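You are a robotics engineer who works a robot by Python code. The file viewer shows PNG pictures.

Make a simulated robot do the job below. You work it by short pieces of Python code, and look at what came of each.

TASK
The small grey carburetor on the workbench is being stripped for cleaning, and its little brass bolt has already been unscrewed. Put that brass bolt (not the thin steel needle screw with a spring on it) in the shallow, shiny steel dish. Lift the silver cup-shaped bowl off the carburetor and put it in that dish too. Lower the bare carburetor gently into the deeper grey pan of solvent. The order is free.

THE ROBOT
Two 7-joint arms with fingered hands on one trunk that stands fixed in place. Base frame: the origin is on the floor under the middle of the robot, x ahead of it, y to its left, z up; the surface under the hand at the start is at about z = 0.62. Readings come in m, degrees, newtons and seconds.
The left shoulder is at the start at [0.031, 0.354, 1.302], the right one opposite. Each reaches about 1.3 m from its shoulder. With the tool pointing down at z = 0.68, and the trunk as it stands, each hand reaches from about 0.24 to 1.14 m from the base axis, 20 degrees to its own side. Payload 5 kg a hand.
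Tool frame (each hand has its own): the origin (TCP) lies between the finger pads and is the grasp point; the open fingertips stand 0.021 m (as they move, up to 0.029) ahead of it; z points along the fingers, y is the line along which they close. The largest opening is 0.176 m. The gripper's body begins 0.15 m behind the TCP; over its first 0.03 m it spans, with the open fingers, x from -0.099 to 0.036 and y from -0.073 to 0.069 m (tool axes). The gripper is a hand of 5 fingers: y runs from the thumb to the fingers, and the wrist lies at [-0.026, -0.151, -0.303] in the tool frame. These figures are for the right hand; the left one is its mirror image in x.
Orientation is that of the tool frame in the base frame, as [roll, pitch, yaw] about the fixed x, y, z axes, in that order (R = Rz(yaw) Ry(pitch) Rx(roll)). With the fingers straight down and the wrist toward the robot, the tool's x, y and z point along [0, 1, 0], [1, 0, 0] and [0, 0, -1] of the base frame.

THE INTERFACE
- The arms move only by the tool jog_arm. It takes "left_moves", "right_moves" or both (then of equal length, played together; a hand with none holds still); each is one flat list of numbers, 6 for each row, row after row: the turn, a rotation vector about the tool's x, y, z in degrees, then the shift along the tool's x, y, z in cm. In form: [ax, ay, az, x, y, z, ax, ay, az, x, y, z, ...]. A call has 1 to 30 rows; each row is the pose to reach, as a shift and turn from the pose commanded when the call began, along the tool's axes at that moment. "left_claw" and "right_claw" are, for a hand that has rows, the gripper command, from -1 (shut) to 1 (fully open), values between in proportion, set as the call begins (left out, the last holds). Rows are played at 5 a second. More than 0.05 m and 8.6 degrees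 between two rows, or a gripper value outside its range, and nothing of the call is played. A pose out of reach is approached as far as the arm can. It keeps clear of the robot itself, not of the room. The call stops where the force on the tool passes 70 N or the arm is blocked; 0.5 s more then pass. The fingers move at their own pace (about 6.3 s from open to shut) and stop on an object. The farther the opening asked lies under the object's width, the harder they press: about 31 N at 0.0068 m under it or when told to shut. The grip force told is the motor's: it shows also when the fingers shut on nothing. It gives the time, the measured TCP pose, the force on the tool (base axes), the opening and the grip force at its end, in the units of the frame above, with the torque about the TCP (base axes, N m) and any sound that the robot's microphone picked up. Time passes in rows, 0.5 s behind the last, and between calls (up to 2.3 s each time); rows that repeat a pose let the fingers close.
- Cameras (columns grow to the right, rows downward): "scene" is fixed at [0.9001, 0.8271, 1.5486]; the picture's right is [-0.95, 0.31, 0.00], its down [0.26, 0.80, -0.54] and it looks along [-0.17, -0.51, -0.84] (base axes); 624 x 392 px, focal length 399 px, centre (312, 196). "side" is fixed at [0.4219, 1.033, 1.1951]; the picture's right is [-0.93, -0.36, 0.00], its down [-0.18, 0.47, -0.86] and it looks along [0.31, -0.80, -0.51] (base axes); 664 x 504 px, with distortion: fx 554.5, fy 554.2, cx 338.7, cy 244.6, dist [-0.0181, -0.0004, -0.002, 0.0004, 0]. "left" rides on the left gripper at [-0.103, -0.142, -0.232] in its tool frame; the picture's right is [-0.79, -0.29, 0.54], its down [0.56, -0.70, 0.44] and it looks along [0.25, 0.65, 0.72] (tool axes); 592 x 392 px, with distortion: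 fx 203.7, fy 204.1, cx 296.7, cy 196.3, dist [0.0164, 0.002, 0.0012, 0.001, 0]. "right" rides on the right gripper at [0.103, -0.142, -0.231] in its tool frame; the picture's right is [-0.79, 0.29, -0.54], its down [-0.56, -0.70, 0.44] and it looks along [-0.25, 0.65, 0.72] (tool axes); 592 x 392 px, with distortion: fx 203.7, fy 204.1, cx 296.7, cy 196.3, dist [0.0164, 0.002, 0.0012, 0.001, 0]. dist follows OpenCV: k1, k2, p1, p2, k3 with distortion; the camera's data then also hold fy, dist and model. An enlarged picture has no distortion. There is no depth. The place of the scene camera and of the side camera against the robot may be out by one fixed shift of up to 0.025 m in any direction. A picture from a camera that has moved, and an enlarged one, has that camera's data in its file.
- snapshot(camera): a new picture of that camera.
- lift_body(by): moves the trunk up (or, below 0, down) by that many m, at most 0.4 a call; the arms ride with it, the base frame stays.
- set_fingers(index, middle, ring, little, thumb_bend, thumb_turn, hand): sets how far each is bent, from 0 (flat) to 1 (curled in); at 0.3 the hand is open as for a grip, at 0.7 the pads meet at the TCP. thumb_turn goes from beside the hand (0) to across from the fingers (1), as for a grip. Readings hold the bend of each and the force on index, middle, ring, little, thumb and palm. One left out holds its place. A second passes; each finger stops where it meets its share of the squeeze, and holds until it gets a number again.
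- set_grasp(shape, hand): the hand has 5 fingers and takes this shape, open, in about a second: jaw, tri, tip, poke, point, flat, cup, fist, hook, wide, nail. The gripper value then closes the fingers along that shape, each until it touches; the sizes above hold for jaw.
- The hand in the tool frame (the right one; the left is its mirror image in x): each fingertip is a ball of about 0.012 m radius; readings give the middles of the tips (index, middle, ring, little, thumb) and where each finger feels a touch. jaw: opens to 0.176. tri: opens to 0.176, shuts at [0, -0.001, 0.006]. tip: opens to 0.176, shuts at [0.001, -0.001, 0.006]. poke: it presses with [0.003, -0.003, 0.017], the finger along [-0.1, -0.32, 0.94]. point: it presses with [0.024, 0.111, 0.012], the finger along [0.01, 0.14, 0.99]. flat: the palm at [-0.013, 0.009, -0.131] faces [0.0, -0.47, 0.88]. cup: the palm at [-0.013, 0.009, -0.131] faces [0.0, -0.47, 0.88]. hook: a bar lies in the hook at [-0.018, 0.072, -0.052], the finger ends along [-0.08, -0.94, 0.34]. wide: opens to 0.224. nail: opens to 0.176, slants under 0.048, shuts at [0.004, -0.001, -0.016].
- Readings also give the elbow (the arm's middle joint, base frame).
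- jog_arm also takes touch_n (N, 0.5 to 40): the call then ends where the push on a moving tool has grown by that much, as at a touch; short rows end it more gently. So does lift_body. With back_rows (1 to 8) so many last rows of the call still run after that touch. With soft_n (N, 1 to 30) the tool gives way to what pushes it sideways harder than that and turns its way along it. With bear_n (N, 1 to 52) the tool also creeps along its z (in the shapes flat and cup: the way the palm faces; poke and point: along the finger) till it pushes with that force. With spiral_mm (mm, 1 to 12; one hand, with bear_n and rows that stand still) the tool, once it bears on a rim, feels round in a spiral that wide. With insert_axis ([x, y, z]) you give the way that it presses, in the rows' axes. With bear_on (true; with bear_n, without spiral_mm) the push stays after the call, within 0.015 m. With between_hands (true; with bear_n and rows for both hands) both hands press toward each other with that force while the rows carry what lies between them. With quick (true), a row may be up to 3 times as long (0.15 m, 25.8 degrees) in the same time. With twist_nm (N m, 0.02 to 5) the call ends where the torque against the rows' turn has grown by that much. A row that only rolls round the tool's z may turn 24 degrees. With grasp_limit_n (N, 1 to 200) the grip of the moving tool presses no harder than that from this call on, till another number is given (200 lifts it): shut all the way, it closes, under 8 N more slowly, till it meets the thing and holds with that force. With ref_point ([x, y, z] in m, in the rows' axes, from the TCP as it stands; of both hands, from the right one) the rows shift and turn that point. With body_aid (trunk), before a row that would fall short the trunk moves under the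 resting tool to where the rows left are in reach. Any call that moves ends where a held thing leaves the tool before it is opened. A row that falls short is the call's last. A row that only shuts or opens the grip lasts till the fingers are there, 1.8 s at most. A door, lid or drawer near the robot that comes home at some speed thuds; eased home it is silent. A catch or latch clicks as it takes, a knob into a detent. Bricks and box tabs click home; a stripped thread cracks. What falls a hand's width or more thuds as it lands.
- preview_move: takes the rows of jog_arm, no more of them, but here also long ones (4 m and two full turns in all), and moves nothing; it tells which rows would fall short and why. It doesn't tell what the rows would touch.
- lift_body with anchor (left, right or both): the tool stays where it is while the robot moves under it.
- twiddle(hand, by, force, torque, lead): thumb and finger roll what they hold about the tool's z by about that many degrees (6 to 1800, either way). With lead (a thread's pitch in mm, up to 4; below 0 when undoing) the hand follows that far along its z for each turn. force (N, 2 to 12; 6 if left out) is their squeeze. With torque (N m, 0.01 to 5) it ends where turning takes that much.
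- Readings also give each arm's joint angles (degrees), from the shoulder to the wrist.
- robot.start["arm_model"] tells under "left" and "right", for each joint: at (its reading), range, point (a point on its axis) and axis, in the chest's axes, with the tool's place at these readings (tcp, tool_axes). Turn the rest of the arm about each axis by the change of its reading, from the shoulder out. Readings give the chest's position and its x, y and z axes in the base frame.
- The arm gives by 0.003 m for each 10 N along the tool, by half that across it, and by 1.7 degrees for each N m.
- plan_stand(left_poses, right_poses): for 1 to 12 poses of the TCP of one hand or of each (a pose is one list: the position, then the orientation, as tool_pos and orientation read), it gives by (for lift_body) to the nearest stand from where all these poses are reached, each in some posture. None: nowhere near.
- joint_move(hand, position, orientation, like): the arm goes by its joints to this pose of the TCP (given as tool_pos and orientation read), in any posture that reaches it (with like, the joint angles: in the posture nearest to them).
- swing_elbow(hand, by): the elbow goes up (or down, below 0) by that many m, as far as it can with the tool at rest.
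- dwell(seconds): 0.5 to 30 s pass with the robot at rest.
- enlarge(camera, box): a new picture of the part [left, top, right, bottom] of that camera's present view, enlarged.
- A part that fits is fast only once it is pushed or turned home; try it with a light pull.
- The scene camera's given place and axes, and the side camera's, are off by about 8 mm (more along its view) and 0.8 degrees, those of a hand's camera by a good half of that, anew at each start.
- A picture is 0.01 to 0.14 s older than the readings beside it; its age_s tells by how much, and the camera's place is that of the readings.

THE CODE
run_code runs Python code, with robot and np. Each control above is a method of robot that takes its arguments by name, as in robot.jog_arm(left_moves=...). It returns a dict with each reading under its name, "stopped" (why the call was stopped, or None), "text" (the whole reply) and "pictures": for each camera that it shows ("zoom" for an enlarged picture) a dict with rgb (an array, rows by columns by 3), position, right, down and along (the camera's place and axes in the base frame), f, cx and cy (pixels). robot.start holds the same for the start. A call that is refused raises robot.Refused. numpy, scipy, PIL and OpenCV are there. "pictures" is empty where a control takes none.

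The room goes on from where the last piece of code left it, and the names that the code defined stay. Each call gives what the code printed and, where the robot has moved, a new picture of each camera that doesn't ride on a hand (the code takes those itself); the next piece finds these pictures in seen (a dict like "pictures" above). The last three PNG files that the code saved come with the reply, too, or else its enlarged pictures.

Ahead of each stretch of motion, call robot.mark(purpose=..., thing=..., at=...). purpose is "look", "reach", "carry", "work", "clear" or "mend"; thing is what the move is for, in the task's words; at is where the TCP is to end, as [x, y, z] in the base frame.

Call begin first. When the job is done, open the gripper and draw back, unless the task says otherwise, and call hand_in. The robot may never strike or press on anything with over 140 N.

Request:
begin()

```text
The code runs in /workdir/runs/start0.
time: 0.0
left_tool_pos: [0.4297, 0.5981, 0.9368]
left_orientation: [-179.9, -0.1, 90.2]
left_wrist_force: [-0.7, -0.2, 0.1]
left_ft_torque: [0.0, 0.01, 0.02]
left_grip_width: 0.1756
left_gripper_force: 0.0
left_shape: jaw
left_bend: [0.3, 0.3, 0.3, 0.3, 0.3, 0.97]
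left_finger forces: [0.0, 0.0, 0.0, 0.0, 0.0, 0.1]
left_fingertips: [[-0.0104, 0.1006, 0.0056], [0.0192, 0.0997, 0.0074], [0.0478, 0.1018, -0.0006], [0.0749, 0.0983, -0.0322], [0.0003, -0.1016, 0.0038]]
left_joint angles: [-29.9, 46.2, 46.6, 145.3, 58.5, -86.0, 17.9]
left_elbow: [-0.1226, 0.7342, 1.0099]
right_tool_pos: [0.7622, 0.0326, 0.9544]
right_orientation: [-179.9, 0.1, 90.0]
right_wrist_force: [-0.5, 0.1, 0.3]
right_ft_torque: [-0.01, -0.02, 0.0]
right_grip_width: 0.1754
right_gripper_force: 0.1
right_shape: jaw
right_bend: [0.3, 0.3, 0.3, 0.3, 0.3, 0.97]
right_finger forces: [0.0, 0.0, 0.0, 0.0, 0.0, 0.0]
right_fingertips: [[0.0111, 0.0997, 0.0057], [-0.0191, 0.0997, 0.0067], [-0.0481, 0.0999, 0.0002], [-0.0749, 0.098, -0.0319], [0.0001, -0.1009, 0.0036]]
right_joint angles: [40.7, -13.5, -32.0, 100.7, -11.6, -108.0, 29.2]
right_elbow: [0.3506, -0.2198, 0.9434]
trunk travel left (down, up): [-0.46, 0.341]
chest position: [0.0301, 0.0001, 1.3019]
chest axes: [[0.9984, 0.0, -0.0572], [0.0, 1.0, -0.0002], [0.0572, 0.0002, 0.9984]]
at 0 s; pictures: scene, side
```

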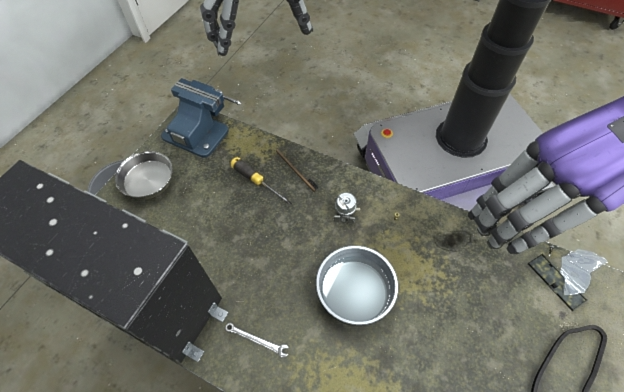

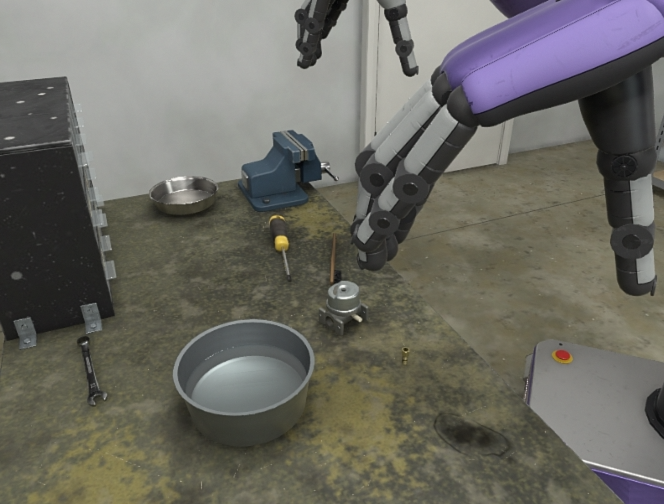

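```python
from PIL import Image
import cv2, json
def save(p,name):
    Image.fromarray(np.asarray(p['rgb']).astype('uint8')).save(name)
print(robot.start.keys())
for c,p in robot.start['pictures'].items():
    print(c,{k:v for k,v in p.items() if k!='rgb'})
print(robot.start['arm_model'])
z1=robot.enlarge(camera='side',box=[305,265,425,375])['pictures']['zoom']
z2=robot.enlarge(camera='scene',box=[320,175,420,245])['pictures']['zoom']
print({k:v for k,v in z1.items() if k!='rgb'}, z1['rgb'].shape)
print({k:v for k,v in z2.items() if k!='rgb'}, z2['rgb'].shape)
```

```text
dict_keys(['stopped', 'text', 'time', 'left_tool_pos', 'left_orientation', 'left_wrist_force', 'left_ft_torque', 'left_grip_width', 'left_gripper_force', 'left_shape', 'left_bend', 'left_finger forces', 'left_fingertips', 'left_joint angles', 'left_elbow', 'right_tool_pos', 'right_orientation', 'right_wrist_force', 'right_ft_torque', 'right_grip_width', 'right_gripper_force', 'right_shape', 'right_bend', 'right_finger forces', 'right_fingertips', 'right_joint angles', 'right_elbow', 'trunk travel left (down, up)', 'chest position', 'chest axes', 'pictures', 'arm_model'])
scene {'position': array([0.9001, 0.8271, 1.5486]), 'right': array([-0.951 ,  0.3093,  0.    ]), 'down': array([ 0.2603,  0.8004, -0.54  ]), 'along': array([-0.167 , -0.5135, -0.8417]), 'f': 399.2, 'cx': 312.0, 'cy': 196.0, 'age_s': 0.095}
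right {'position': array([0.6216, 0.1366, 1.1866]), 'right': array([ 0.2877, -0.7915,  0.5393]), 'down': array([-0.7027, -0.557 , -0.4426]), 'along': array([ 0.6506, -0.2516, -0.7165]), 'f': 203.7, 'cx': 296.7, 'cy': 196.3, 'fy': 204.1, 'dist': array([0.0164, 0.002 , 0.0012, 0.001 , 0.    ]), 'model': 'radial', 'age_s': 0.073}
left {'position': array([0.2895, 0.4934, 1.168 ]), 'right': array([-0.2887, -0.7894, -0.5418]), 'down': array([-0.7031,  0.5589, -0.4396]), 'along': array([ 0.6498,  0.2541, -0.7163]), 'f': 203.7, 'cx': 296.7, 'cy': 196.3, 'fy': 204.1, 'dist': array([0.0164, 0.002 , 0.0012, 0.001 , 0.    ]), 'model': 'radial', 'age_s': 0.079}
side {'position': array([0.4219, 1.033 , 1.1951]), 'right': array([-0.9324, -0.3614,  0.    ]), 'down': array([-0.1826,  0.471 , -0.863 ]), 'along': array([ 0.3119, -0.8047, -0.5051]), 'f': 554.5, 'cx': 338.7, 'cy': 244.6, 'fy': 554.2, 'dist': array([-0.0181, -0.0004, -0.002 ,  0.0004,  0.    ]), 'model': 'radial', 'age_s': 0.089}
{'left': {'at': [-29.93, 46.16, 46.64, 145.3, 58.5, -85.96, 17.86], 'range': [[-66.0, 170.0], [-23.0, 147.0], [-147.0, 147.0], [2.0, 144.0], [-164.0, 164.0], [-115.0, 115.0], [-172.0, 172.0]], 'point': [[0.0016, 0.2682, -0.0002], [0.0016, 0.3539, -0.0002], [-0.0489, 0.462, -0.0908], [-0.1353, 0.7325, -0.2976], [-0.0038, 0.7177, -0.2227], [0.2355, 0.6216, -0.0448], [0.2716, 0.6218, -0.0863]], 'axis': [[0.0, -1.0, -0.0002], [0.8736, 0.0001, -0.4867], [0.3371, -0.7214, 0.605], [0.3942, -0.4754, -0.7865], [-0.7638, 0.3065, -0.568], [-0.2298, -0.9515, -0.2043], [-0.6555, -0.0038, 0.7552]], 'slides': [False, False, False, False, False, False, False], 'tcp': [0.4068, 0.5967, -0.3364], 'tool_axes': [[-0.0019, 1.0, 0.0035], [0.9976, 0.0016, 0.069], [0.069, 0.0036, -0.9976]]}, 'right': {'at': [40.71, -13.48, -32.02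, 100.68, -11.65, -107.99, 29.21], 'range': [[-66.0, 170.0], [-23.0, 147.0], [-147.0, 147.0], [2.0, 144.0], [-164.0, 164.0], [-115.0, 115.0], [-172.0, 172.0]], 'point': [[0.0016, -0.2686, -0.0003], [0.0016, -0.3543, -0.0003], [0.0981, -0.3194, -0.1093], [0.3437, -0.219, -0.3397], [0.4333, -0.1387, -0.2468], [0.5661, 0.0065, -0.0029], [0.6022, 0.0065, -0.0444]], 'axis': [[0.0, -1.0, -0.0002], [-0.7487, 0.0001, -0.6629], [0.6446, 0.2332, -0.7281], [0.528, -0.8245, 0.2034], [0.4239, 0.4634, 0.7782], [0.3686, -0.8731, 0.3191], [0.656, 0.0011, -0.7547]], 'slides': [False, False, False, False, False, False, False], 'tcp': [0.7375, 0.0331, -0.2943], 'tool_axes': [[-0.0003, 1.0, 0.0012], [0.9976, 0.0002, 0.0697], [0.0697, 0.0012, -0.9976]]}}
{'position': array([0.4219, 1.033 , 1.1951]), 'right': array([-0.9324, -0.3614,  0.    ]), 'down': array([-0.1826,  0.471 , -0.863 ]), 'along': array([ 0.3119, -0.8047, -0.5051]), 'f': 2531.9, 'cx': 211.6, 'cy': -93.3, 'age_s': 0.089} (504, 664, 3)
{'position': array([0.9001, 0.8271, 1.5486]), 'right': array([-0.951 ,  0.3093,  0.    ]), 'down': array([ 0.2603,  0.8004, -0.54  ]), 'along': array([-0.167 , -0.5135, -0.8417]), 'f': 2235.5, 'cx': -12.8, 'cy': 117.6, 'age_s': 0.095} (392, 624, 3)
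at 0 s; pictures: 002_zoom.png, 003_zoom.png
```

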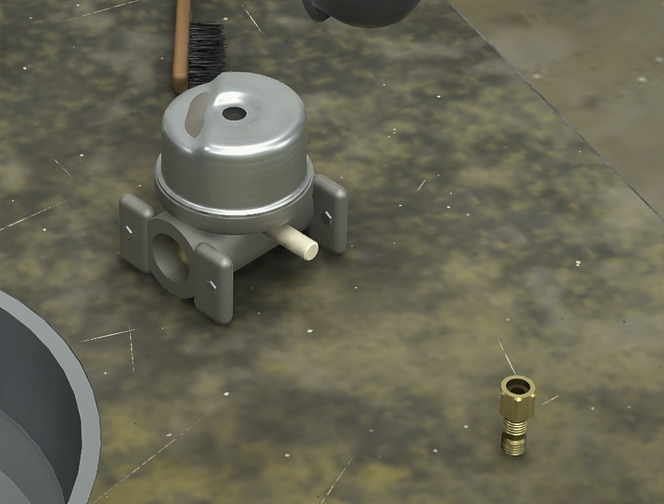

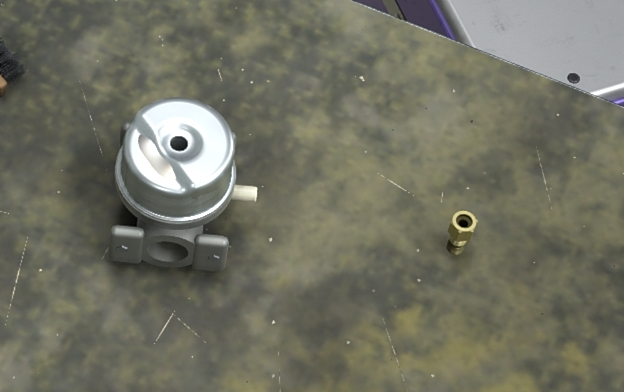

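```python
for c in ['left','right']:
    p=robot.snapshot(camera=c)['pictures'][c]
    Image.fromarray(p['rgb']).resize((1184,784),Image.LANCZOS).save(c+'.png')
p=robot.snapshot(camera='scene')['pictures']['scene']
Image.fromarray(p['rgb']).resize((1248,784),Image.LANCZOS).save('scene.png')
```

```text
at 0 s; pictures: left.png, right.png, scene.png
```

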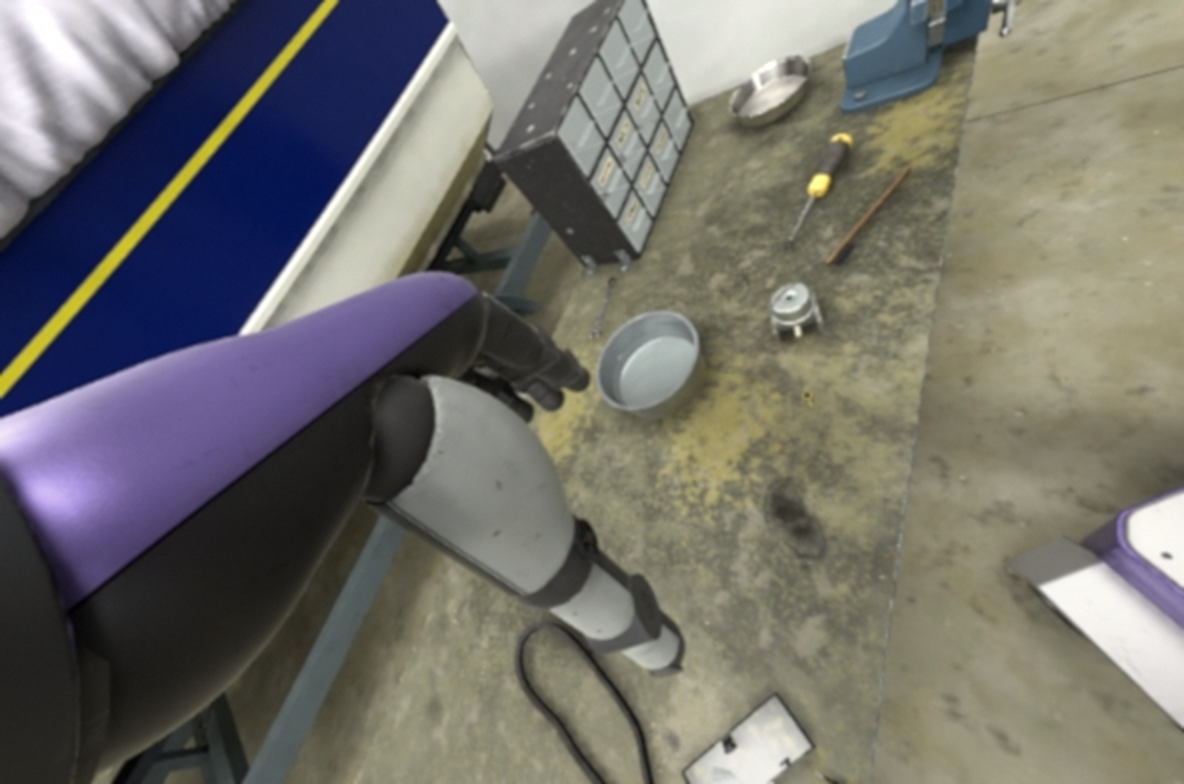

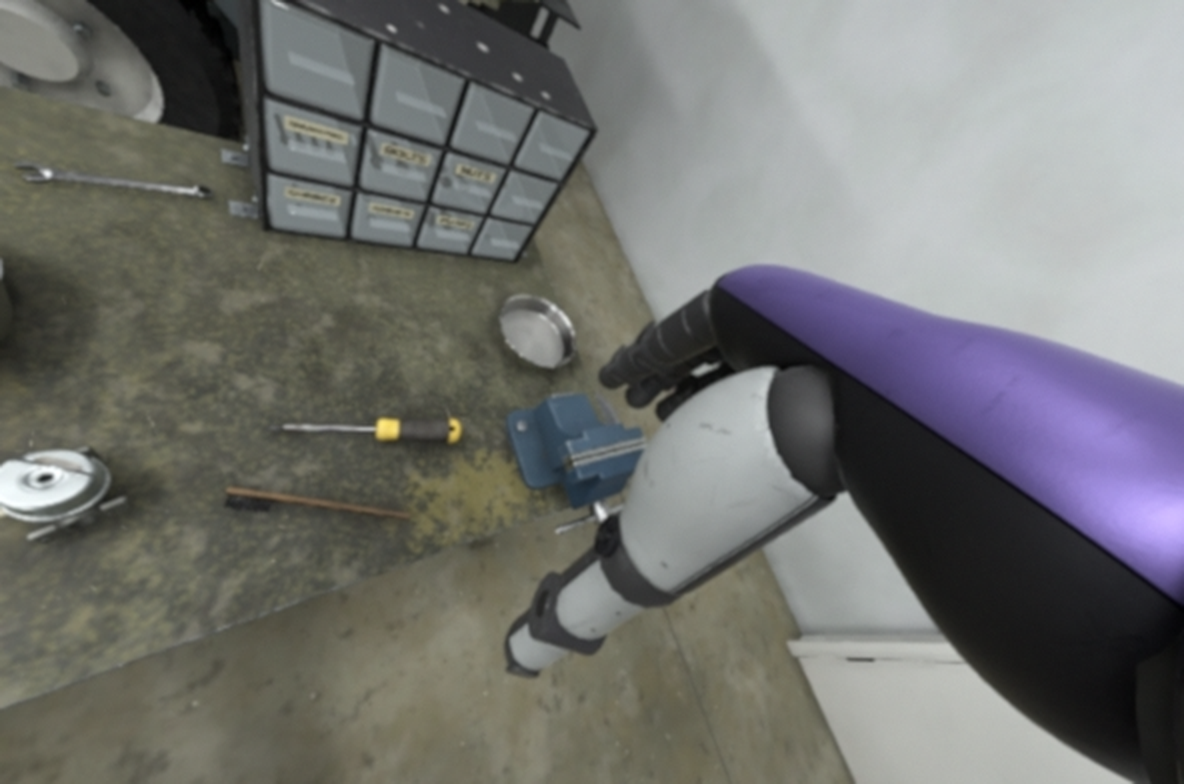

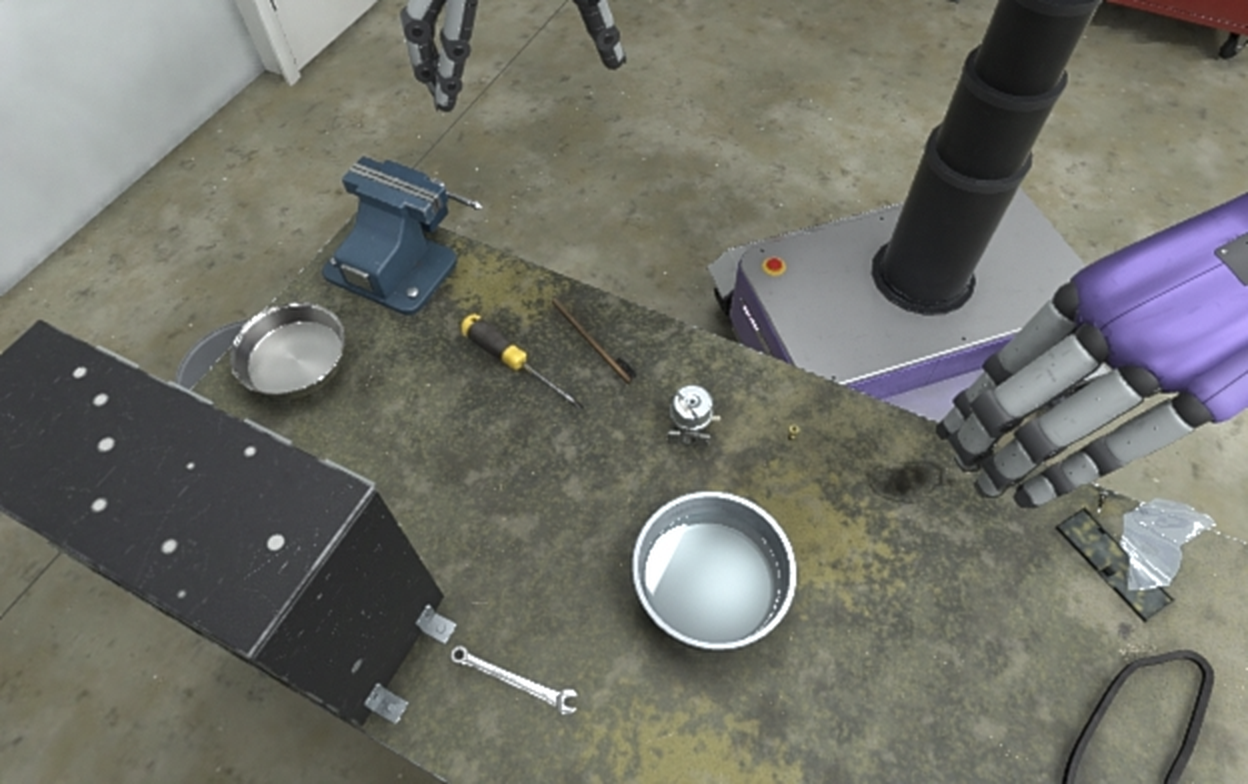

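```python
Z={}
def zoom(cam,box,name=None):
    p=robot.enlarge(camera=cam,box=box)['pictures']['zoom']
    if name: Z[name]=p
    return p
Z['side_carb']=z1; Z['scene_carb']=z2
zoom('scene',[520,228,580,268],'scene_needle')
zoom('left',[345,135,450,205],'left_carb')
zoom('right',[0,210,99,276],'right_carb')
```

```text
at 0 s; pictures: 007_zoom.png, 008_zoom.png, 009_zoom.png
```

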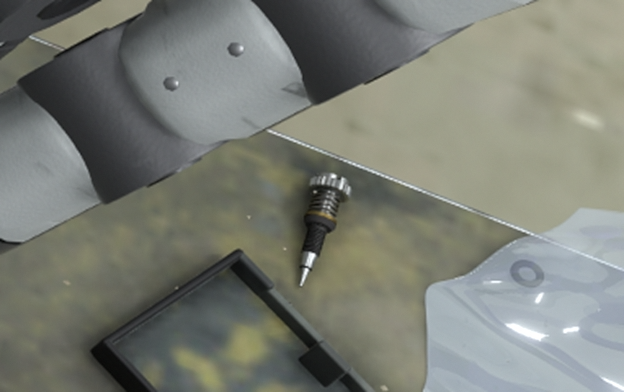

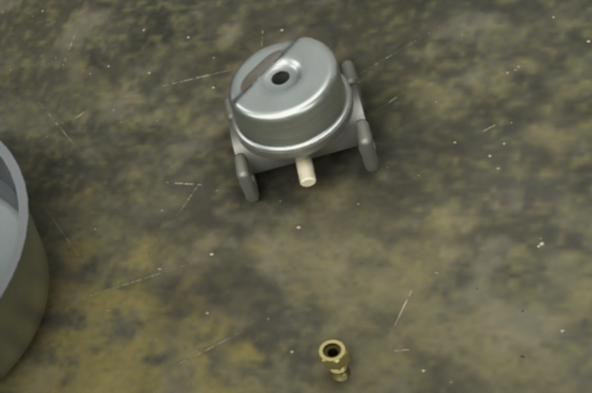

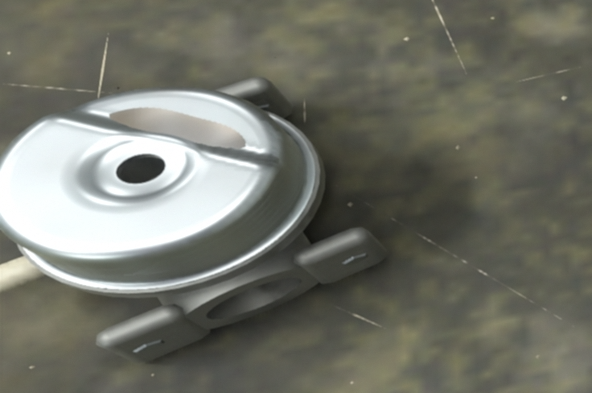

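```python
from scipy.spatial.transform import Rotation as Rot
from scipy.optimize import least_squares
def camR(p): 
    M=np.stack([p['right'],p['down'],p['along']],1)
    u,s,vt=np.linalg.svd(M); return u@vt
def ray(p,u,v):
    if 'dist' in p:
        K=np.array([[p['f'],0,p['cx']],[0,p.get('fy',p['f']),p['cy']],[0,0,1]])
        x,y=cv2.undistortPoints(np.array([[[u,v]]],float),K,np.array(p['dist']))[0,0]
    else:
        x,y=(u-p['cx'])/p['f'],(v-p['cy'])/p['f']
    d=camR(p)@np.array([x,y,1]); return np.array(p['position']),d/np.linalg.norm(d)
def proj(p,X):
    X=np.atleast_2d(X); c=(X-p['position'])@camR(p)
    if 'dist' in p:
        K=np.array([[p['f'],0,p['cx']],[0,p.get('fy',p['f']),p['cy']],[0,0,1]])
        return cv2.projectPoints(c.astype(float),np.zeros(3),np.zeros(3),K,np.array(p['dist']))[0][:,0]
    return np.stack([p['cx']+p['f']*c[:,0]/c[:,2],p['cy']+p['f']*c[:,1]/c[:,2]],1)
def tri(obs):
    A=np.zeros((3,3));b=np.zeros(3);rs=[ray(*o) for o in obs]
    for o,d in rs:
        M=np.eye(3)-np.outer(d,d);A+=M;b+=M@o
    X=np.linalg.solve(A,b)
    return X,[round(float(np.linalg.norm(np.cross(X-o,d))),4) for o,d in rs]
def onz(p,u,v,z):
    o,d=ray(p,u,v); return o+d*(z-o[2])/d[2]
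np.set_printoptions(precision=4,suppress=True,linewidth=160)
hole=[(Z['side_carb'],234,113),(Z['scene_carb'],178.5,143),(Z['left_carb'],280.5,78),(Z['right_carb'],140.5,168.5)]
print(tri(hole),tri(hole[:2]),tri(hole[2:]))
bolt=[(Z['side_carb'],517.5,385),(Z['scene_carb'],463.5,221),(Z['left_carb'],332,350)]
print(tri(bolt),tri(bolt[:2]))
sp=[(Z['side_carb'],578,263),(Z['scene_carb'],362,78),(Z['left_carb'],541,244)]
print(tri(sp),tri([sp[0],sp[2]]))
sp=[(Z['side_carb'],310,331),(Z['scene_carb'],270,239),(Z['left_carb'],298,227.5)]
print(tri(sp))
sp=[(Z['side_carb'],226,394),(Z['scene_carb'],275,322),(Z['left_carb'],211.5,254.5)]
print(tri(sp))
```

```text
(array([0.6631, 0.3553, 0.6949]), [0.0125, 0.012, 0.0061, 0.0022]) (array([0.6643, 0.3615, 0.7042]), [0.0116, 0.0116]) (array([0.664 , 0.3563, 0.6874]), [0.0028, 0.0028])
(array([0.5439, 0.4153, 0.6614]), [0.013, 0.0111, 0.0035]) (array([0.5464, 0.4199, 0.668 ]), [0.0117, 0.0117])
(array([0.5475, 0.3167, 0.6373]), [0.0129, 0.0121, 0.0035]) (array([0.5567, 0.3107, 0.62  ]), [0.0042, 0.0042])
(array([0.6231, 0.3848, 0.6353]), [0.0136, 0.0117, 0.0042])
(array([0.6376, 0.425 , 0.6351]), [0.0144, 0.0116, 0.0045])
at 0 s; pictures: none, as the robot has not moved
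```

```python
import time,os
SZ={'scene':(624,392),'side':(664,504),'left':(592,392),'right':(592,392)}
X0,X1,Y0,Y1=0.25,1.35,-0.25,0.95; RES=0.0007
gx,gy=np.meshgrid(np.arange(X0,X1,RES),np.arange(Y0,Y1,RES))
def mosaic(cam,z=0.62,n=4,region=None):
    W,H=SZ[cam]
    base=robot.snapshot(camera=cam)['pictures'][cam]
    P=np.stack([gx,gy,np.full_like(gx,z)],-1).reshape(-1,3)
    c=(P-base['position'])@camR(base)
    xn=(c[:,0]/c[:,2]).reshape(gx.shape);yn=(c[:,1]/c[:,2]).reshape(gx.shape);ok=(c[:,2]>0.02).reshape(gx.shape)
    out=np.zeros(gx.shape+(3,),np.uint8); m=np.zeros(gx.shape,bool); tiles=[]
    for i in range(n):
        for j in range(n):
            box=[int(W*i/n),int(H*j/n),int(W*(i+1)/n),int(H*(j+1)/n)]
            u=base['cx']+base['f']*xn;v=base['cy']+base['f']*yn
            if (ok&(u>box[0])&(u<box[2])&(v>box[1])&(v<box[3])).sum()<500: continue
            p=zoom(cam,box); tiles.append(p)
            u=(p['cx']+p['f']*xn-0.5).astype('float32');v=(p['cy']+p['f']*yn-0.5).astype('float32')
            k=ok&(u>=0)&(u<=W-1)&(v>=0)&(v<=H-1)
            w=cv2.remap(p['rgb'],u,v,cv2.INTER_LINEAR)
            out[k]=w[k];m|=k
    return dict(img=out,mask=m,base=base,z=z,tiles=tiles,cam=cam)
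t=time.time()
M={c:mosaic(c) for c in SZ}
print(time.time()-t)
big=np.vstack([np.hstack([M['scene']['img'],M['side']['img']]),np.hstack([M['left']['img'],M['right']['img']])])
Image.fromarray(big).resize((big.shape[1]//2,big.shape[0]//2),Image.LANCZOS).save('mos.png')
```

```text
97.90492987632751
at 0 s; pictures: mos.png
```

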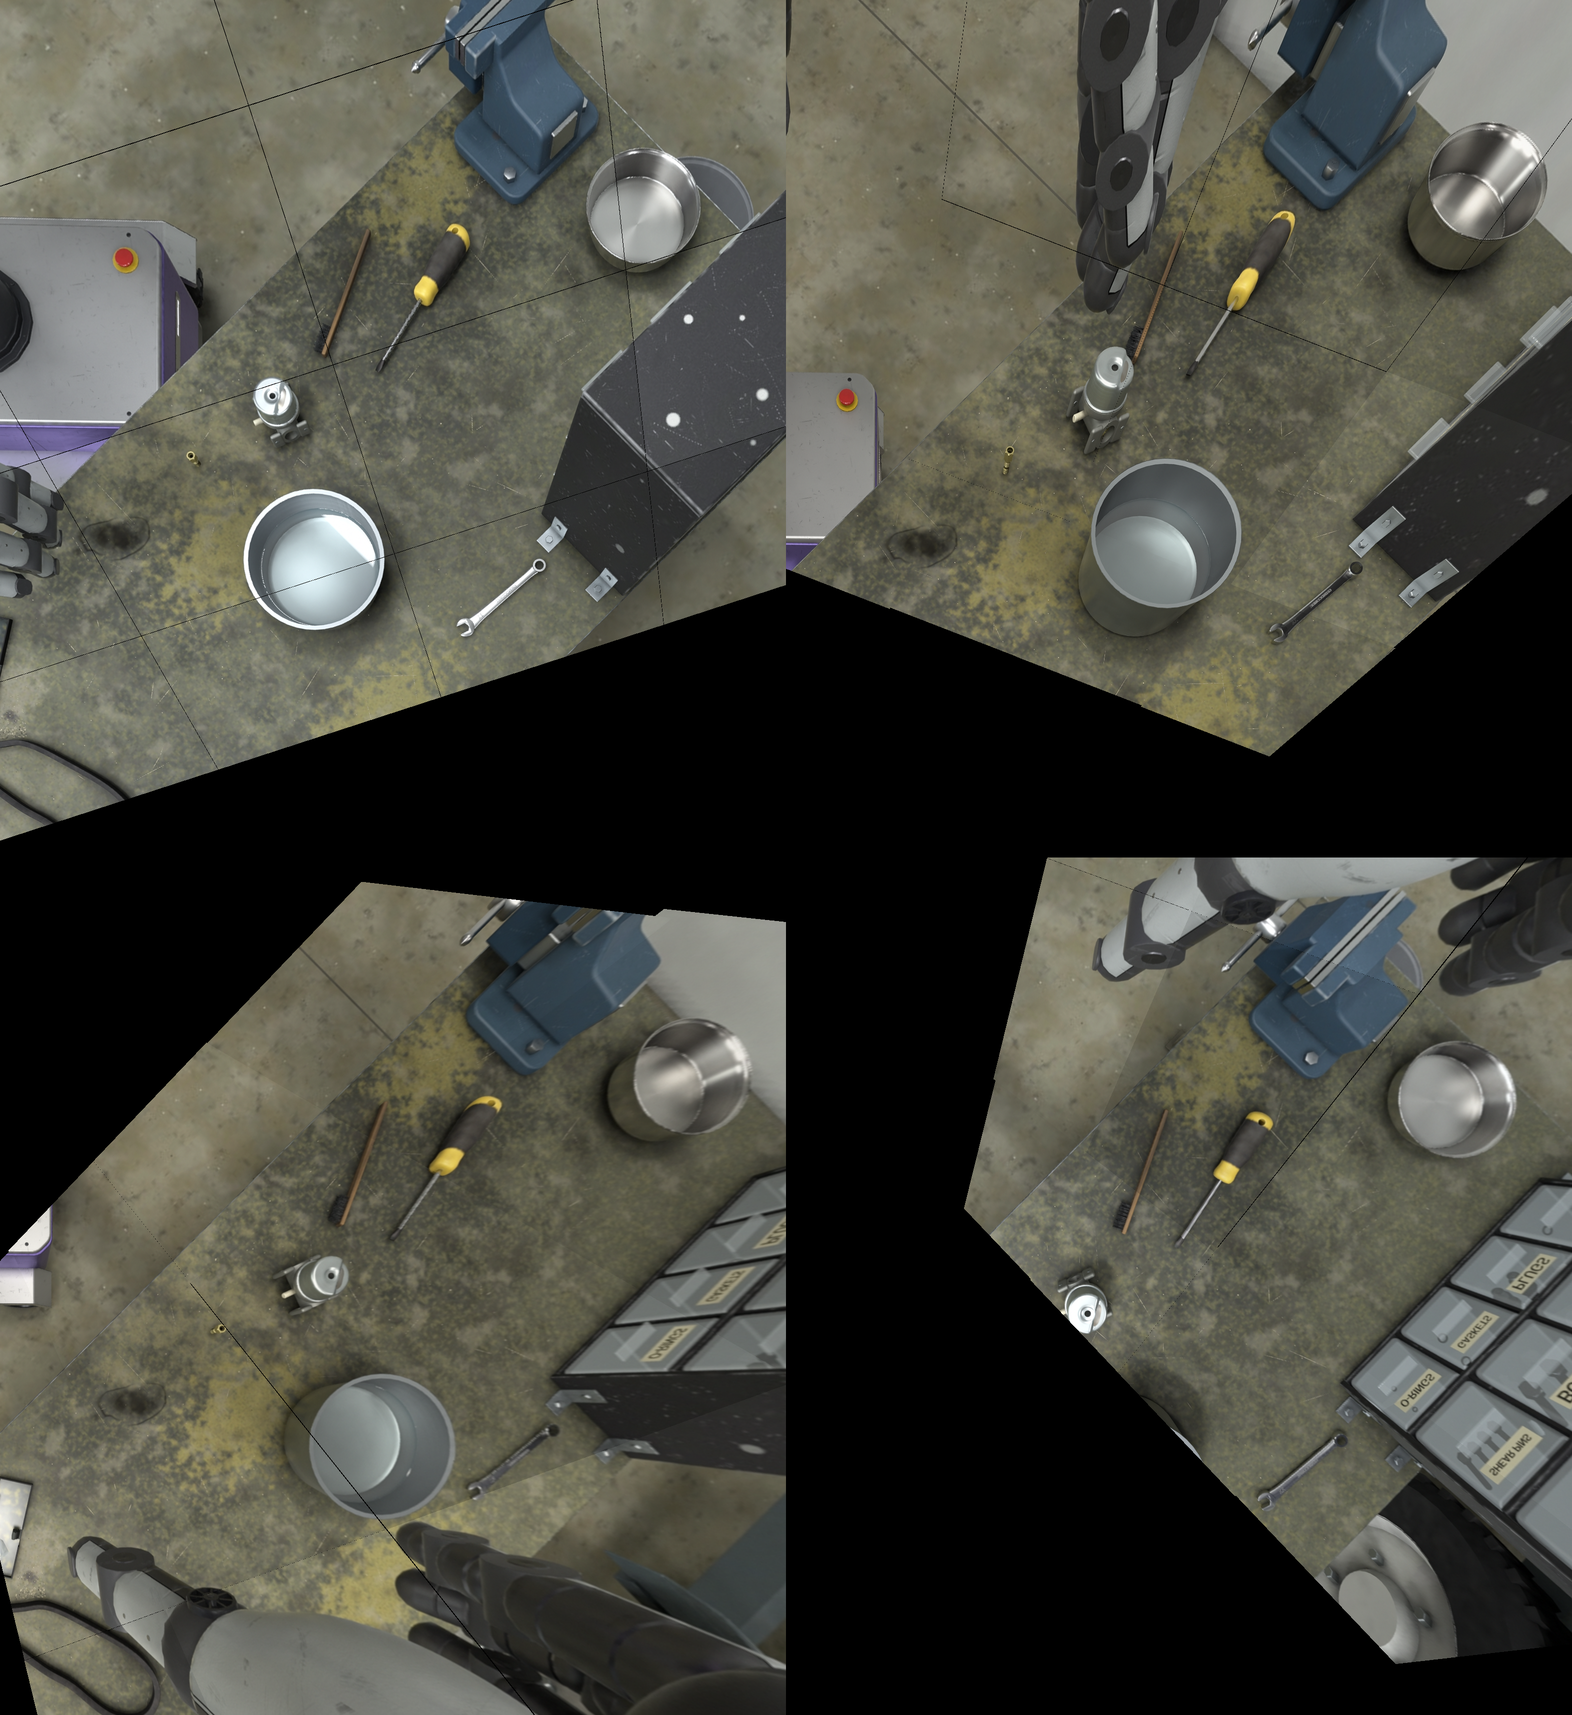

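```python
def prep(img):
    g=cv2.cvtColor(img,cv2.COLOR_RGB2GRAY).astype('float32')
    return cv2.GaussianBlur(g,(0,0),1.2)-cv2.GaussianBlur(g,(0,0),10)
def match(A,B,h=32,s=60,step=50,thr=0.6):
    a,b=prep(A['img']),prep(B['img']);out=[]
    for r in range(h+s,a.shape[0]-h-s,step):
        for c in range(h+s,a.shape[1]-h-s,step):
            if not A['mask'][r-h:r+h+1,c-h:c+h+1].all() or not B['mask'][r,c]: continue
            R=cv2.matchTemplate(b[r-h-s:r+h+s+1,c-h-s:c+h+s+1],a[r-h:r+h+1,c-h:c+h+1],cv2.TM_CCOEFF_NORMED)
            _,mx,_,(i,j)=cv2.minMaxLoc(R)
            if mx<thr or min(i,j)<1 or max(i,j)>2*s-1: continue
            R2=R.copy();R2[max(0,j-6):j+7,max(0,i-6):i+7]=0
            if R2.max()>0.75*mx: continue
            di=0.5*(R[j,i-1]-R[j,i+1])/(R[j,i-1]-2*mx+R[j,i+1]);dj=0.5*(R[j-1,i]-R[j+1,i])/(R[j-1,i]-2*mx+R[j+1,i])
            out.append([X0+c*RES,Y0+r*RES,X0+(c+i-s+di)*RES,Y0+(r+j-s+dj)*RES])
    out=np.array(out)
    Hm,inl=cv2.findHomography(out[:,:2]*1000,out[:,2:]*1000,cv2.RANSAC,0.6)
    return out[inl[:,0]>0],len(out)
MT={}
for a,b in [('scene','side'),('scene','left'),('scene','right'),('left','right'),('side','left')]:
    MT[a,b],n=match(M[a],M[b]);print(a,b,len(MT[a,b]),n)
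cams=list(SZ)
def corr_plane(m,xy,dp,dr,z):
    o=np.array(m['base']['position']);d=np.c_[xy,np.full(len(xy),m['z'])]-o
    d=Rot.from_rotvec(dr).apply(d);o=o+dp
    return (o+d*((z-o[2])/d[:,2])[:,None])[:,:2]
def res(x):
    z=x[24];sh=x[25:28];r=[]
    for (a,b),m in MT.items():
        i,j=cams.index(a)*6,cams.index(b)*6
        r.append(((corr_plane(M[a],m[:,:2],x[i:i+3],x[i+3:i+6],z)-corr_plane(M[b],m[:,2:],x[j:j+3],x[j+3:j+6],z))/0.0004).ravel())
    for k,c in enumerate(cams):
        if k<2: r+= [(x[6*k:6*k+3]-sh)/0.011,x[6*k+3:6*k+6]/np.radians(0.6)]
        else: r+= [x[6*k:6*k+3]/0.003,x[6*k+3:6*k+6]/np.radians(0.3)]
    r.append(sh/0.008)
    return np.concatenate(r)
x0=np.zeros(28);x0[24]=0.62
S=least_squares(res,x0,x_scale=0.01)
cov=np.linalg.inv(S.jac.T@S.jac);sd=np.sqrt(np.diag(cov))
for k,c in enumerate(cams): print(c,S.x[6*k:6*k+3],np.degrees(S.x[6*k+3:6*k+6]),sd[6*k:6*k+3])
print(S.x[24:],sd[24],np.std(S.fun)*0.0004)
```

```text
scene side 130 141
scene left 150 164
scene right 90 103
left right 148 161
side left 159 174
scene [-0.0014 -0.0085 -0.0142] [ 0.493  -0.6745 -0.2288] [0.0041 0.0043 0.0034]
side [-0.0029 -0.0174 -0.018 ] [-0.299   0.0171 -0.1956] [0.003  0.0055 0.0021]
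left [ 0.0015 -0.0009  0.0034] [ 0.2102  0.0389 -0.1826] [0.0025 0.0024 0.0021]
right [-0.0013  0.0018 -0.0022] [-0.5154 -0.0442  0.2818] [0.0025 0.0026 0.0021]
[ 0.6276 -0.0011 -0.0067 -0.0083] 0.004625029385959611 0.00015616097905434264
at 0 s; pictures: none, as the robot has not moved
```

```python
S=least_squares(lambda x:np.r_[res(x),(x[24]-0.62)/0.004],S.x,x_scale=0.01)
print(S.x[24])
ZT=S.x[24]
CAL={}
for k,c in enumerate(cams):
    Rb=camR(M[c]['base'])
    CAL[c]=(Rb.T@S.x[6*k:6*k+3],Rb.T@S.x[6*k+3:6*k+6])  # in camera axes
def fix(p,c):
    q=dict(p);R=camR(p);q['position']=np.array(p['position'])+R@CAL[c][0]
    R2=R@Rot.from_rotvec(CAL[c][1]).as_matrix();q['right'],q['down'],q['along']=R2.T
    return q
def F(name): return fix(Z[name],name.split('_')[0])
def T(*obs): return tri([(F(n),u,v) for n,u,v in obs])
print(T(('side_carb',234,113),('scene_carb',178.5,143),('left_carb',280.5,78),('right_carb',140.5,168.5)))
print(T(('side_carb',517.5,385),('scene_carb',463.5,221),('left_carb',332,350)))
print(T(('side_carb',310,331),('scene_carb',270,239),('left_carb',298,227.5)))
zoom('side',[385,340,425,370],'side_bolt')
zoom('side',[303,277,383,338],'side_carb2')
zoom('scene',[313,187,379,228],'scene_carb2')
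```

```text
0.6232575366542196
(array([0.6649, 0.354 , 0.6842]), [0.0, 0.0002, 0.0002, 0.0001])
(array([0.5473, 0.414 , 0.6488]), [0.0002, 0.0002, 0.0002])
(array([0.6263, 0.383 , 0.6234]), [0.0002, 0.0003, 0.0003])
at 0 s; pictures: 062_zoom.png, 063_zoom.png, 064_zoom.png
```

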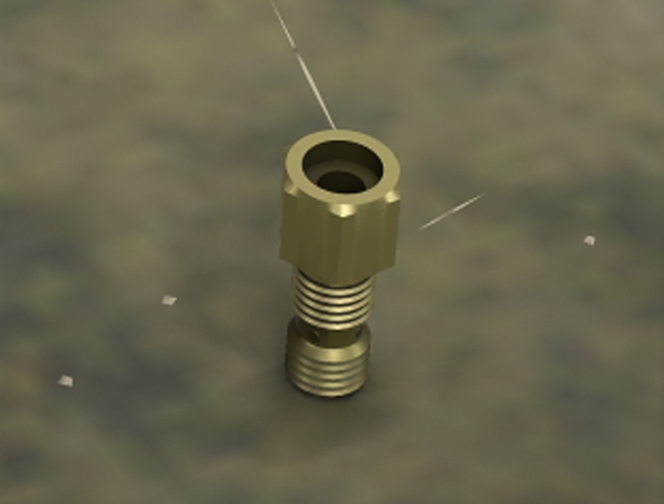

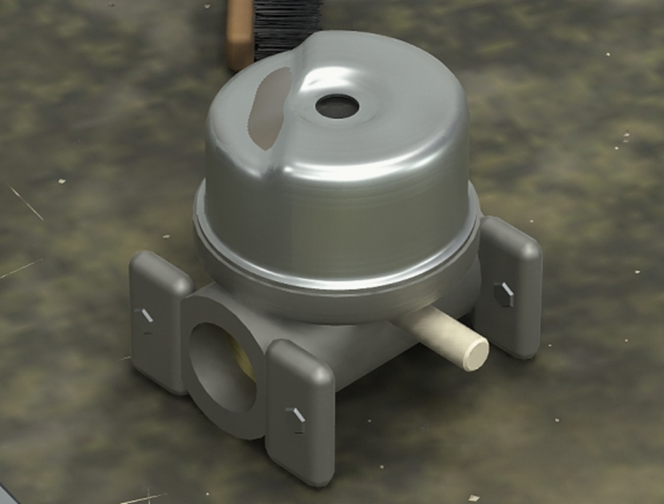

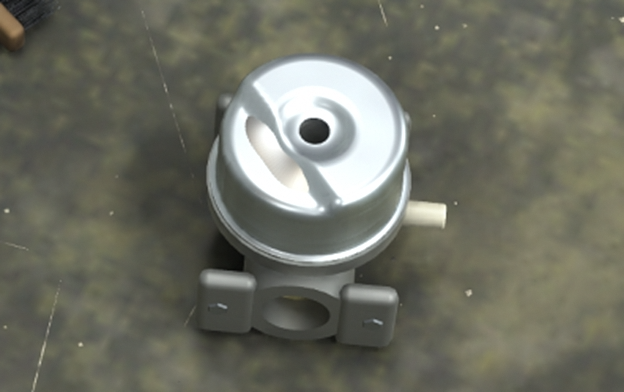

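```python
zoom('scene',[105,145,190,203],'scene_dish');zoom('side',[140,165,230,230],'side_dish');zoom('right',[235,140,310,190],'right_dish')
zoom('scene',[285,238,435,332],'scene_pan');zoom('side',[150,310,340,455],'side_pan');zoom('left',[275,145,380,215],'left_pan')
def sheet(names,fn,imgs=None):
    ims=imgs or [Z[n]['rgb'] for n in names]
    H=max(i.shape[0] for i in ims)
    Image.fromarray(np.hstack([np.pad(i,((0,H-i.shape[0]),(0,700-i.shape[1]),(0,0))) for i in ims])).save(fn)
sheet(['scene_dish','side_dish','right_dish'],'dish.png');sheet(['scene_pan','side_pan','left_pan'],'pan.png')
print('nipple end',T(('side_carb2',476,354),('scene_carb2',445,215),('left_carb',308,182)))
print('stud a',T(('side_carb2',143,320),('scene_carb2',217,308)))
print('stud b',T(('side_carb2',292,420),('scene_carb2',372,324)))
print('bore',T(('side_carb2',223,367),('scene_carb2',296,316)))
print('hole',T(('side_carb2',337,106),('scene_carb2',314,131)))
```

```text
nipple end (array([0.6306, 0.3701, 0.6469]), [0.0003, 0.0003, 0.0])
stud a (array([0.6971, 0.3731, 0.6385]), [0.0001, 0.0001])
stud b (array([0.6594, 0.3911, 0.6387]), [0.0003, 0.0003])
bore (array([0.6775, 0.3818, 0.6387]), [0.0004, 0.0004])
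hole (array([0.6649, 0.3539, 0.684 ]), [0.0, 0.0])
at 0 s; pictures: none, as the robot has not moved
```

View /workdir/runs/start0/dish.png

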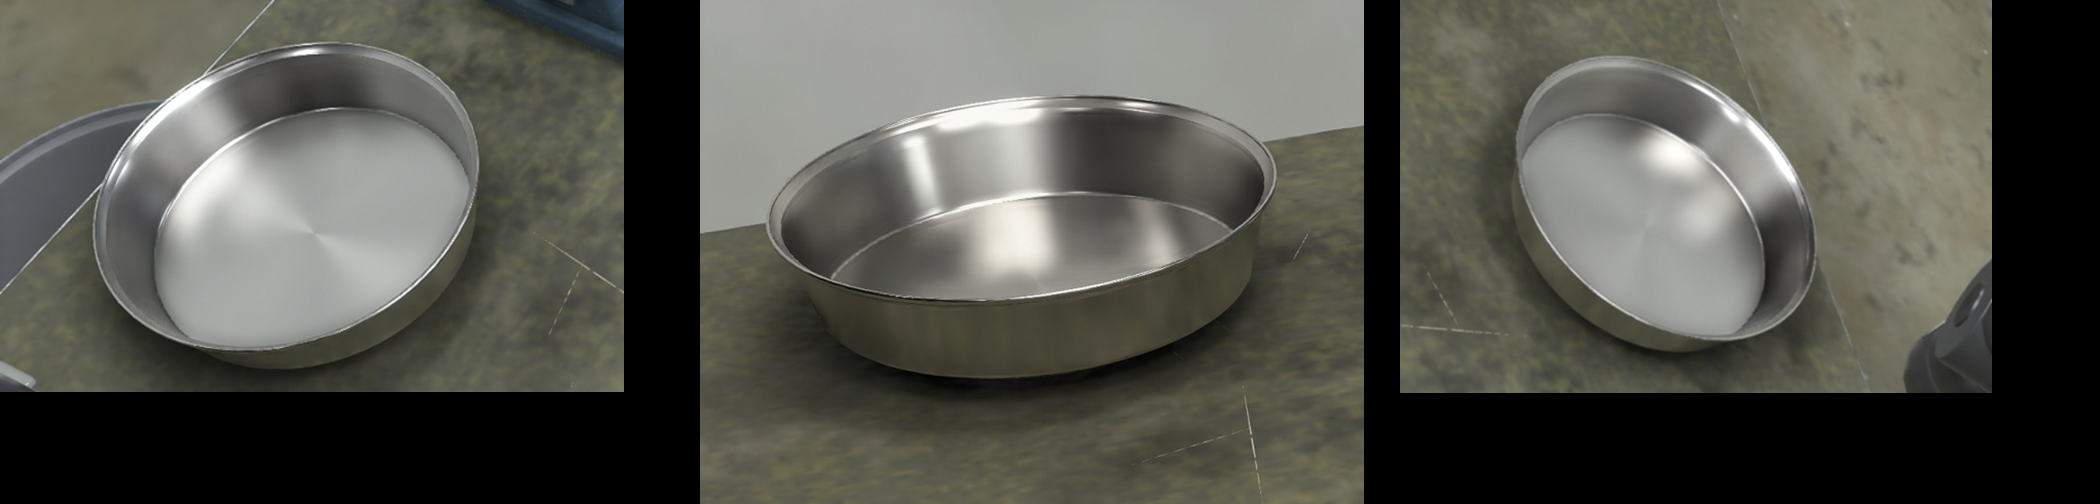

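View /workdir/runs/start0/pan.png

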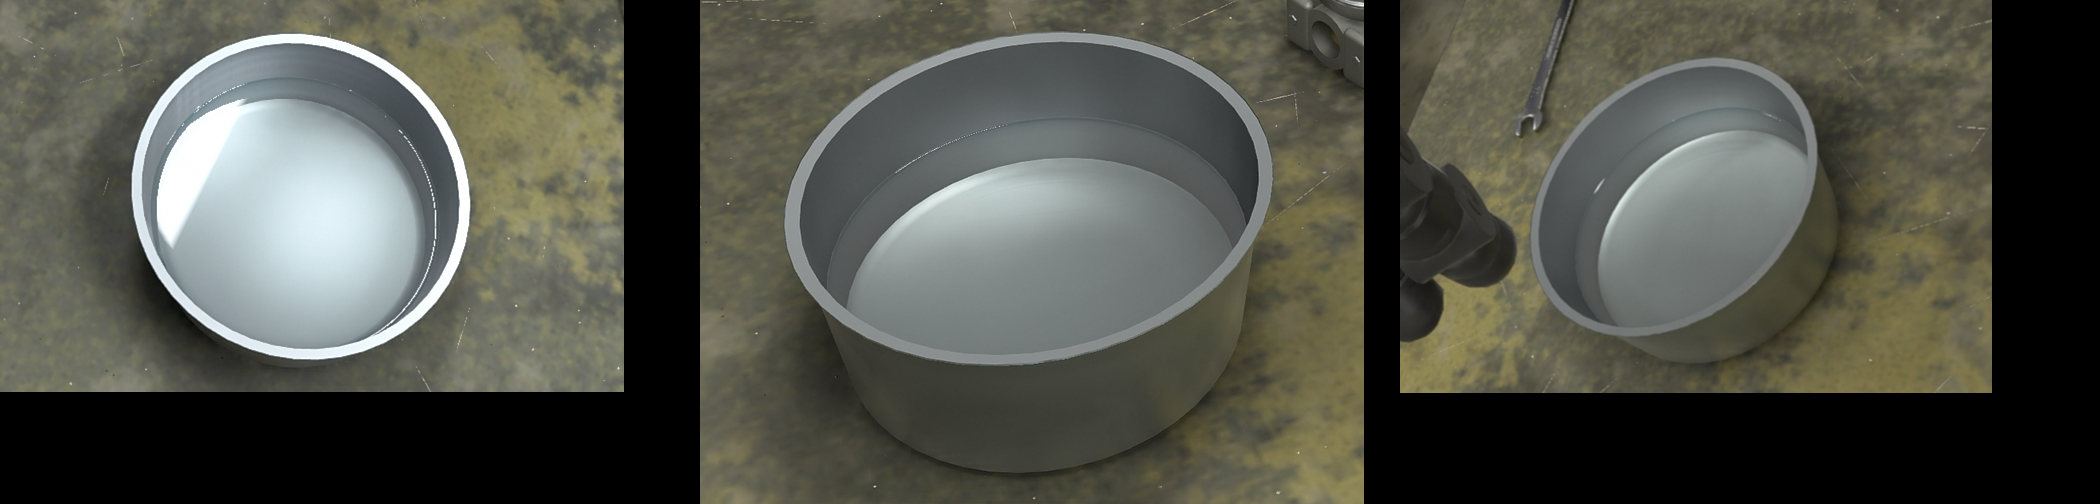

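```python
def fitcirc(obs,x0):
    def r(x):
        return [np.linalg.norm(onz(F(n),u,v,x[2])[:2]-x[:2])-x[3] for n,pts in obs for u,v in pts]
    s=least_squares(r,x0);return s.x,np.std(s.fun)
dish=fitcirc([('scene_dish',[(94,220),(330,42),(479,165),(235,351),(205,75),(400,294)]),('side_dish',[(67,222),(576,172),(380,96),(260,302)]),('right_dish',[(116,140),(212,56),(415,250),(325,341)])],[1.1,0.08,0.65,0.07]);print('dish',dish)
print('dishbottom',fitcirc([('scene_dish',[(155,260),(345,108),(468,175),(185,336),(240,137)]),('side_dish',[(131,278),(380,192),(533,230)]),('right_dish',[(124,155),(205,114),(365,260),(337,333)])],[1.1,0.08,0.63,0.06]))
pan=fitcirc([('scene_pan',[(132,188),(292,33),(470,207),(308,360)]),('side_pan',[(85,220),(360,32),(573,170),(300,365)]),('left_pan',[(131,235),(315,58),(418,155),(225,337)])],[0.7,0.55,0.69,0.09]);print('pan',pan)
print('panbottom',fitcirc([('scene_pan',[(157,210),(280,98),(420,232)]),('side_pan',[(148,305),(365,157),(533,245)]),('left_pan',[(198,270),(335,130),(218,326)])],[0.7,0.55,0.63,0.07]))
print('liquid',fitcirc([('scene_pan',[(200,107),(290,77),(436,220),(400,317)]),('side_pan',[(127,280),(365,117),(250,141),(545,218)]),('left_pan',[(176,255),(330,107)])],[0.7,0.55,0.65,0.08]))
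# overlays on carb
C=np.array([0.6649,0.3539])
def circ(c,z,r,n=90):
    t=np.linspace(0,2*np.pi,n);return np.c_[c[0]+r*np.cos(t),c[1]+r*np.sin(t),np.full(n,z)]
def draw(p,curves,img=None):
    im=(p['rgb'] if img is None else img).copy()
    cols=[(255,0,0),(0,255,0),(0,128,255),(255,255,0),(255,0,255),(0,255,255)]
    for k,cu in enumerate(curves):
        cv2.polylines(im,[np.round((proj(p,cu)-0.5)*16).astype('int32')],False,cols[k%6],1,cv2.LINE_AA,4)
    return im
cs=[circ(C,0.681,0.0235),circ(C,0.660,0.0255),circ(C,0.654,0.0255)]
B=np.array([0.5473,0.414])
Image.fromarray(np.hstack([draw(F('side_carb2'),cs),draw(F('side_bolt'),[circ(B,0.6488,0.005),circ(B,0.639,0.0055),circ(B,ZT,0.0035)])])).save('ov.png')
for n in [('scene',373/2,487/2),('scene',40/2,321/2)]: print(onz(fix(M['scene']['base'],'scene'),n[1],n[2],0.9))
bs={c:fix(M[c]['base'],c) for c in cams}
print('cab top near',tri([(bs['scene'],373/2,487/2),(bs['left'],556/2,133/2),(bs['side'],73,140)]))
print('cab top far',tri([(bs['scene'],40/2,321/2),(bs['right'],596/2,130/2),(bs['side'],67,76)]))
print('cab bottom',onz(bs['right'],517/2,262/2,ZT),onz(bs['right'],264/2,230/2,ZT))
print('vise top',tri([(bs['scene'],430/2,222/2),(bs['side'],294,160)]),tri([(bs['scene'],343/2,181/2),(bs['side'],273,136)]))
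for yaw in [90,70,50,110,130]:
    print(yaw,robot.plan_stand(left_poses=[[1.13,0.08,0.65,180,0,yaw]])['text'],robot.plan_stand(right_poses=[[1.13,0.08,0.65,180,0,yaw]])['text'])
```

```text
dish (array([1.1426, 0.0909, 0.6646, 0.0747]), np.float64(0.0005733272792261413))
dishbottom (array([1.1421, 0.0912, 0.6363, 0.0635]), np.float64(0.0003342380567616451))
pan (array([0.72  , 0.5642, 0.6941, 0.0886]), np.float64(0.00025163187294499644))
panbottom (array([0.7211, 0.5638, 0.6397, 0.0736]), np.float64(0.000981508418633165))
liquid (array([0.7208, 0.5641, 0.658 , 0.0782]), np.float64(0.0004656317480791322))
[1.0215 0.4658 0.9   ]
[1.3106 0.1767 0.9   ]
cab top near (array([1.0173, 0.4746, 0.9191]), [0.0018, 0.0011, 0.0022])
cab top far (array([1.2947, 0.1989, 0.9223]), [0.0016, 0.0016, 0.0019])
cab bottom [1.3021 0.1975 0.6233] [1.0198 0.4786 0.6233]
vise top (array([ 0.9165, -0.0066,  0.7302]), [0.0009, 0.0009]) (array([ 1.0194, -0.1137,  0.7385]), [0.0011, 0.0011])
90 by: -0.4 by: None
70 by: -0.4 by: None
50 by: None by: None
110 by: None by: None
130 by: None by: None
at 0 s; pictures: scene, side, ov.png
```

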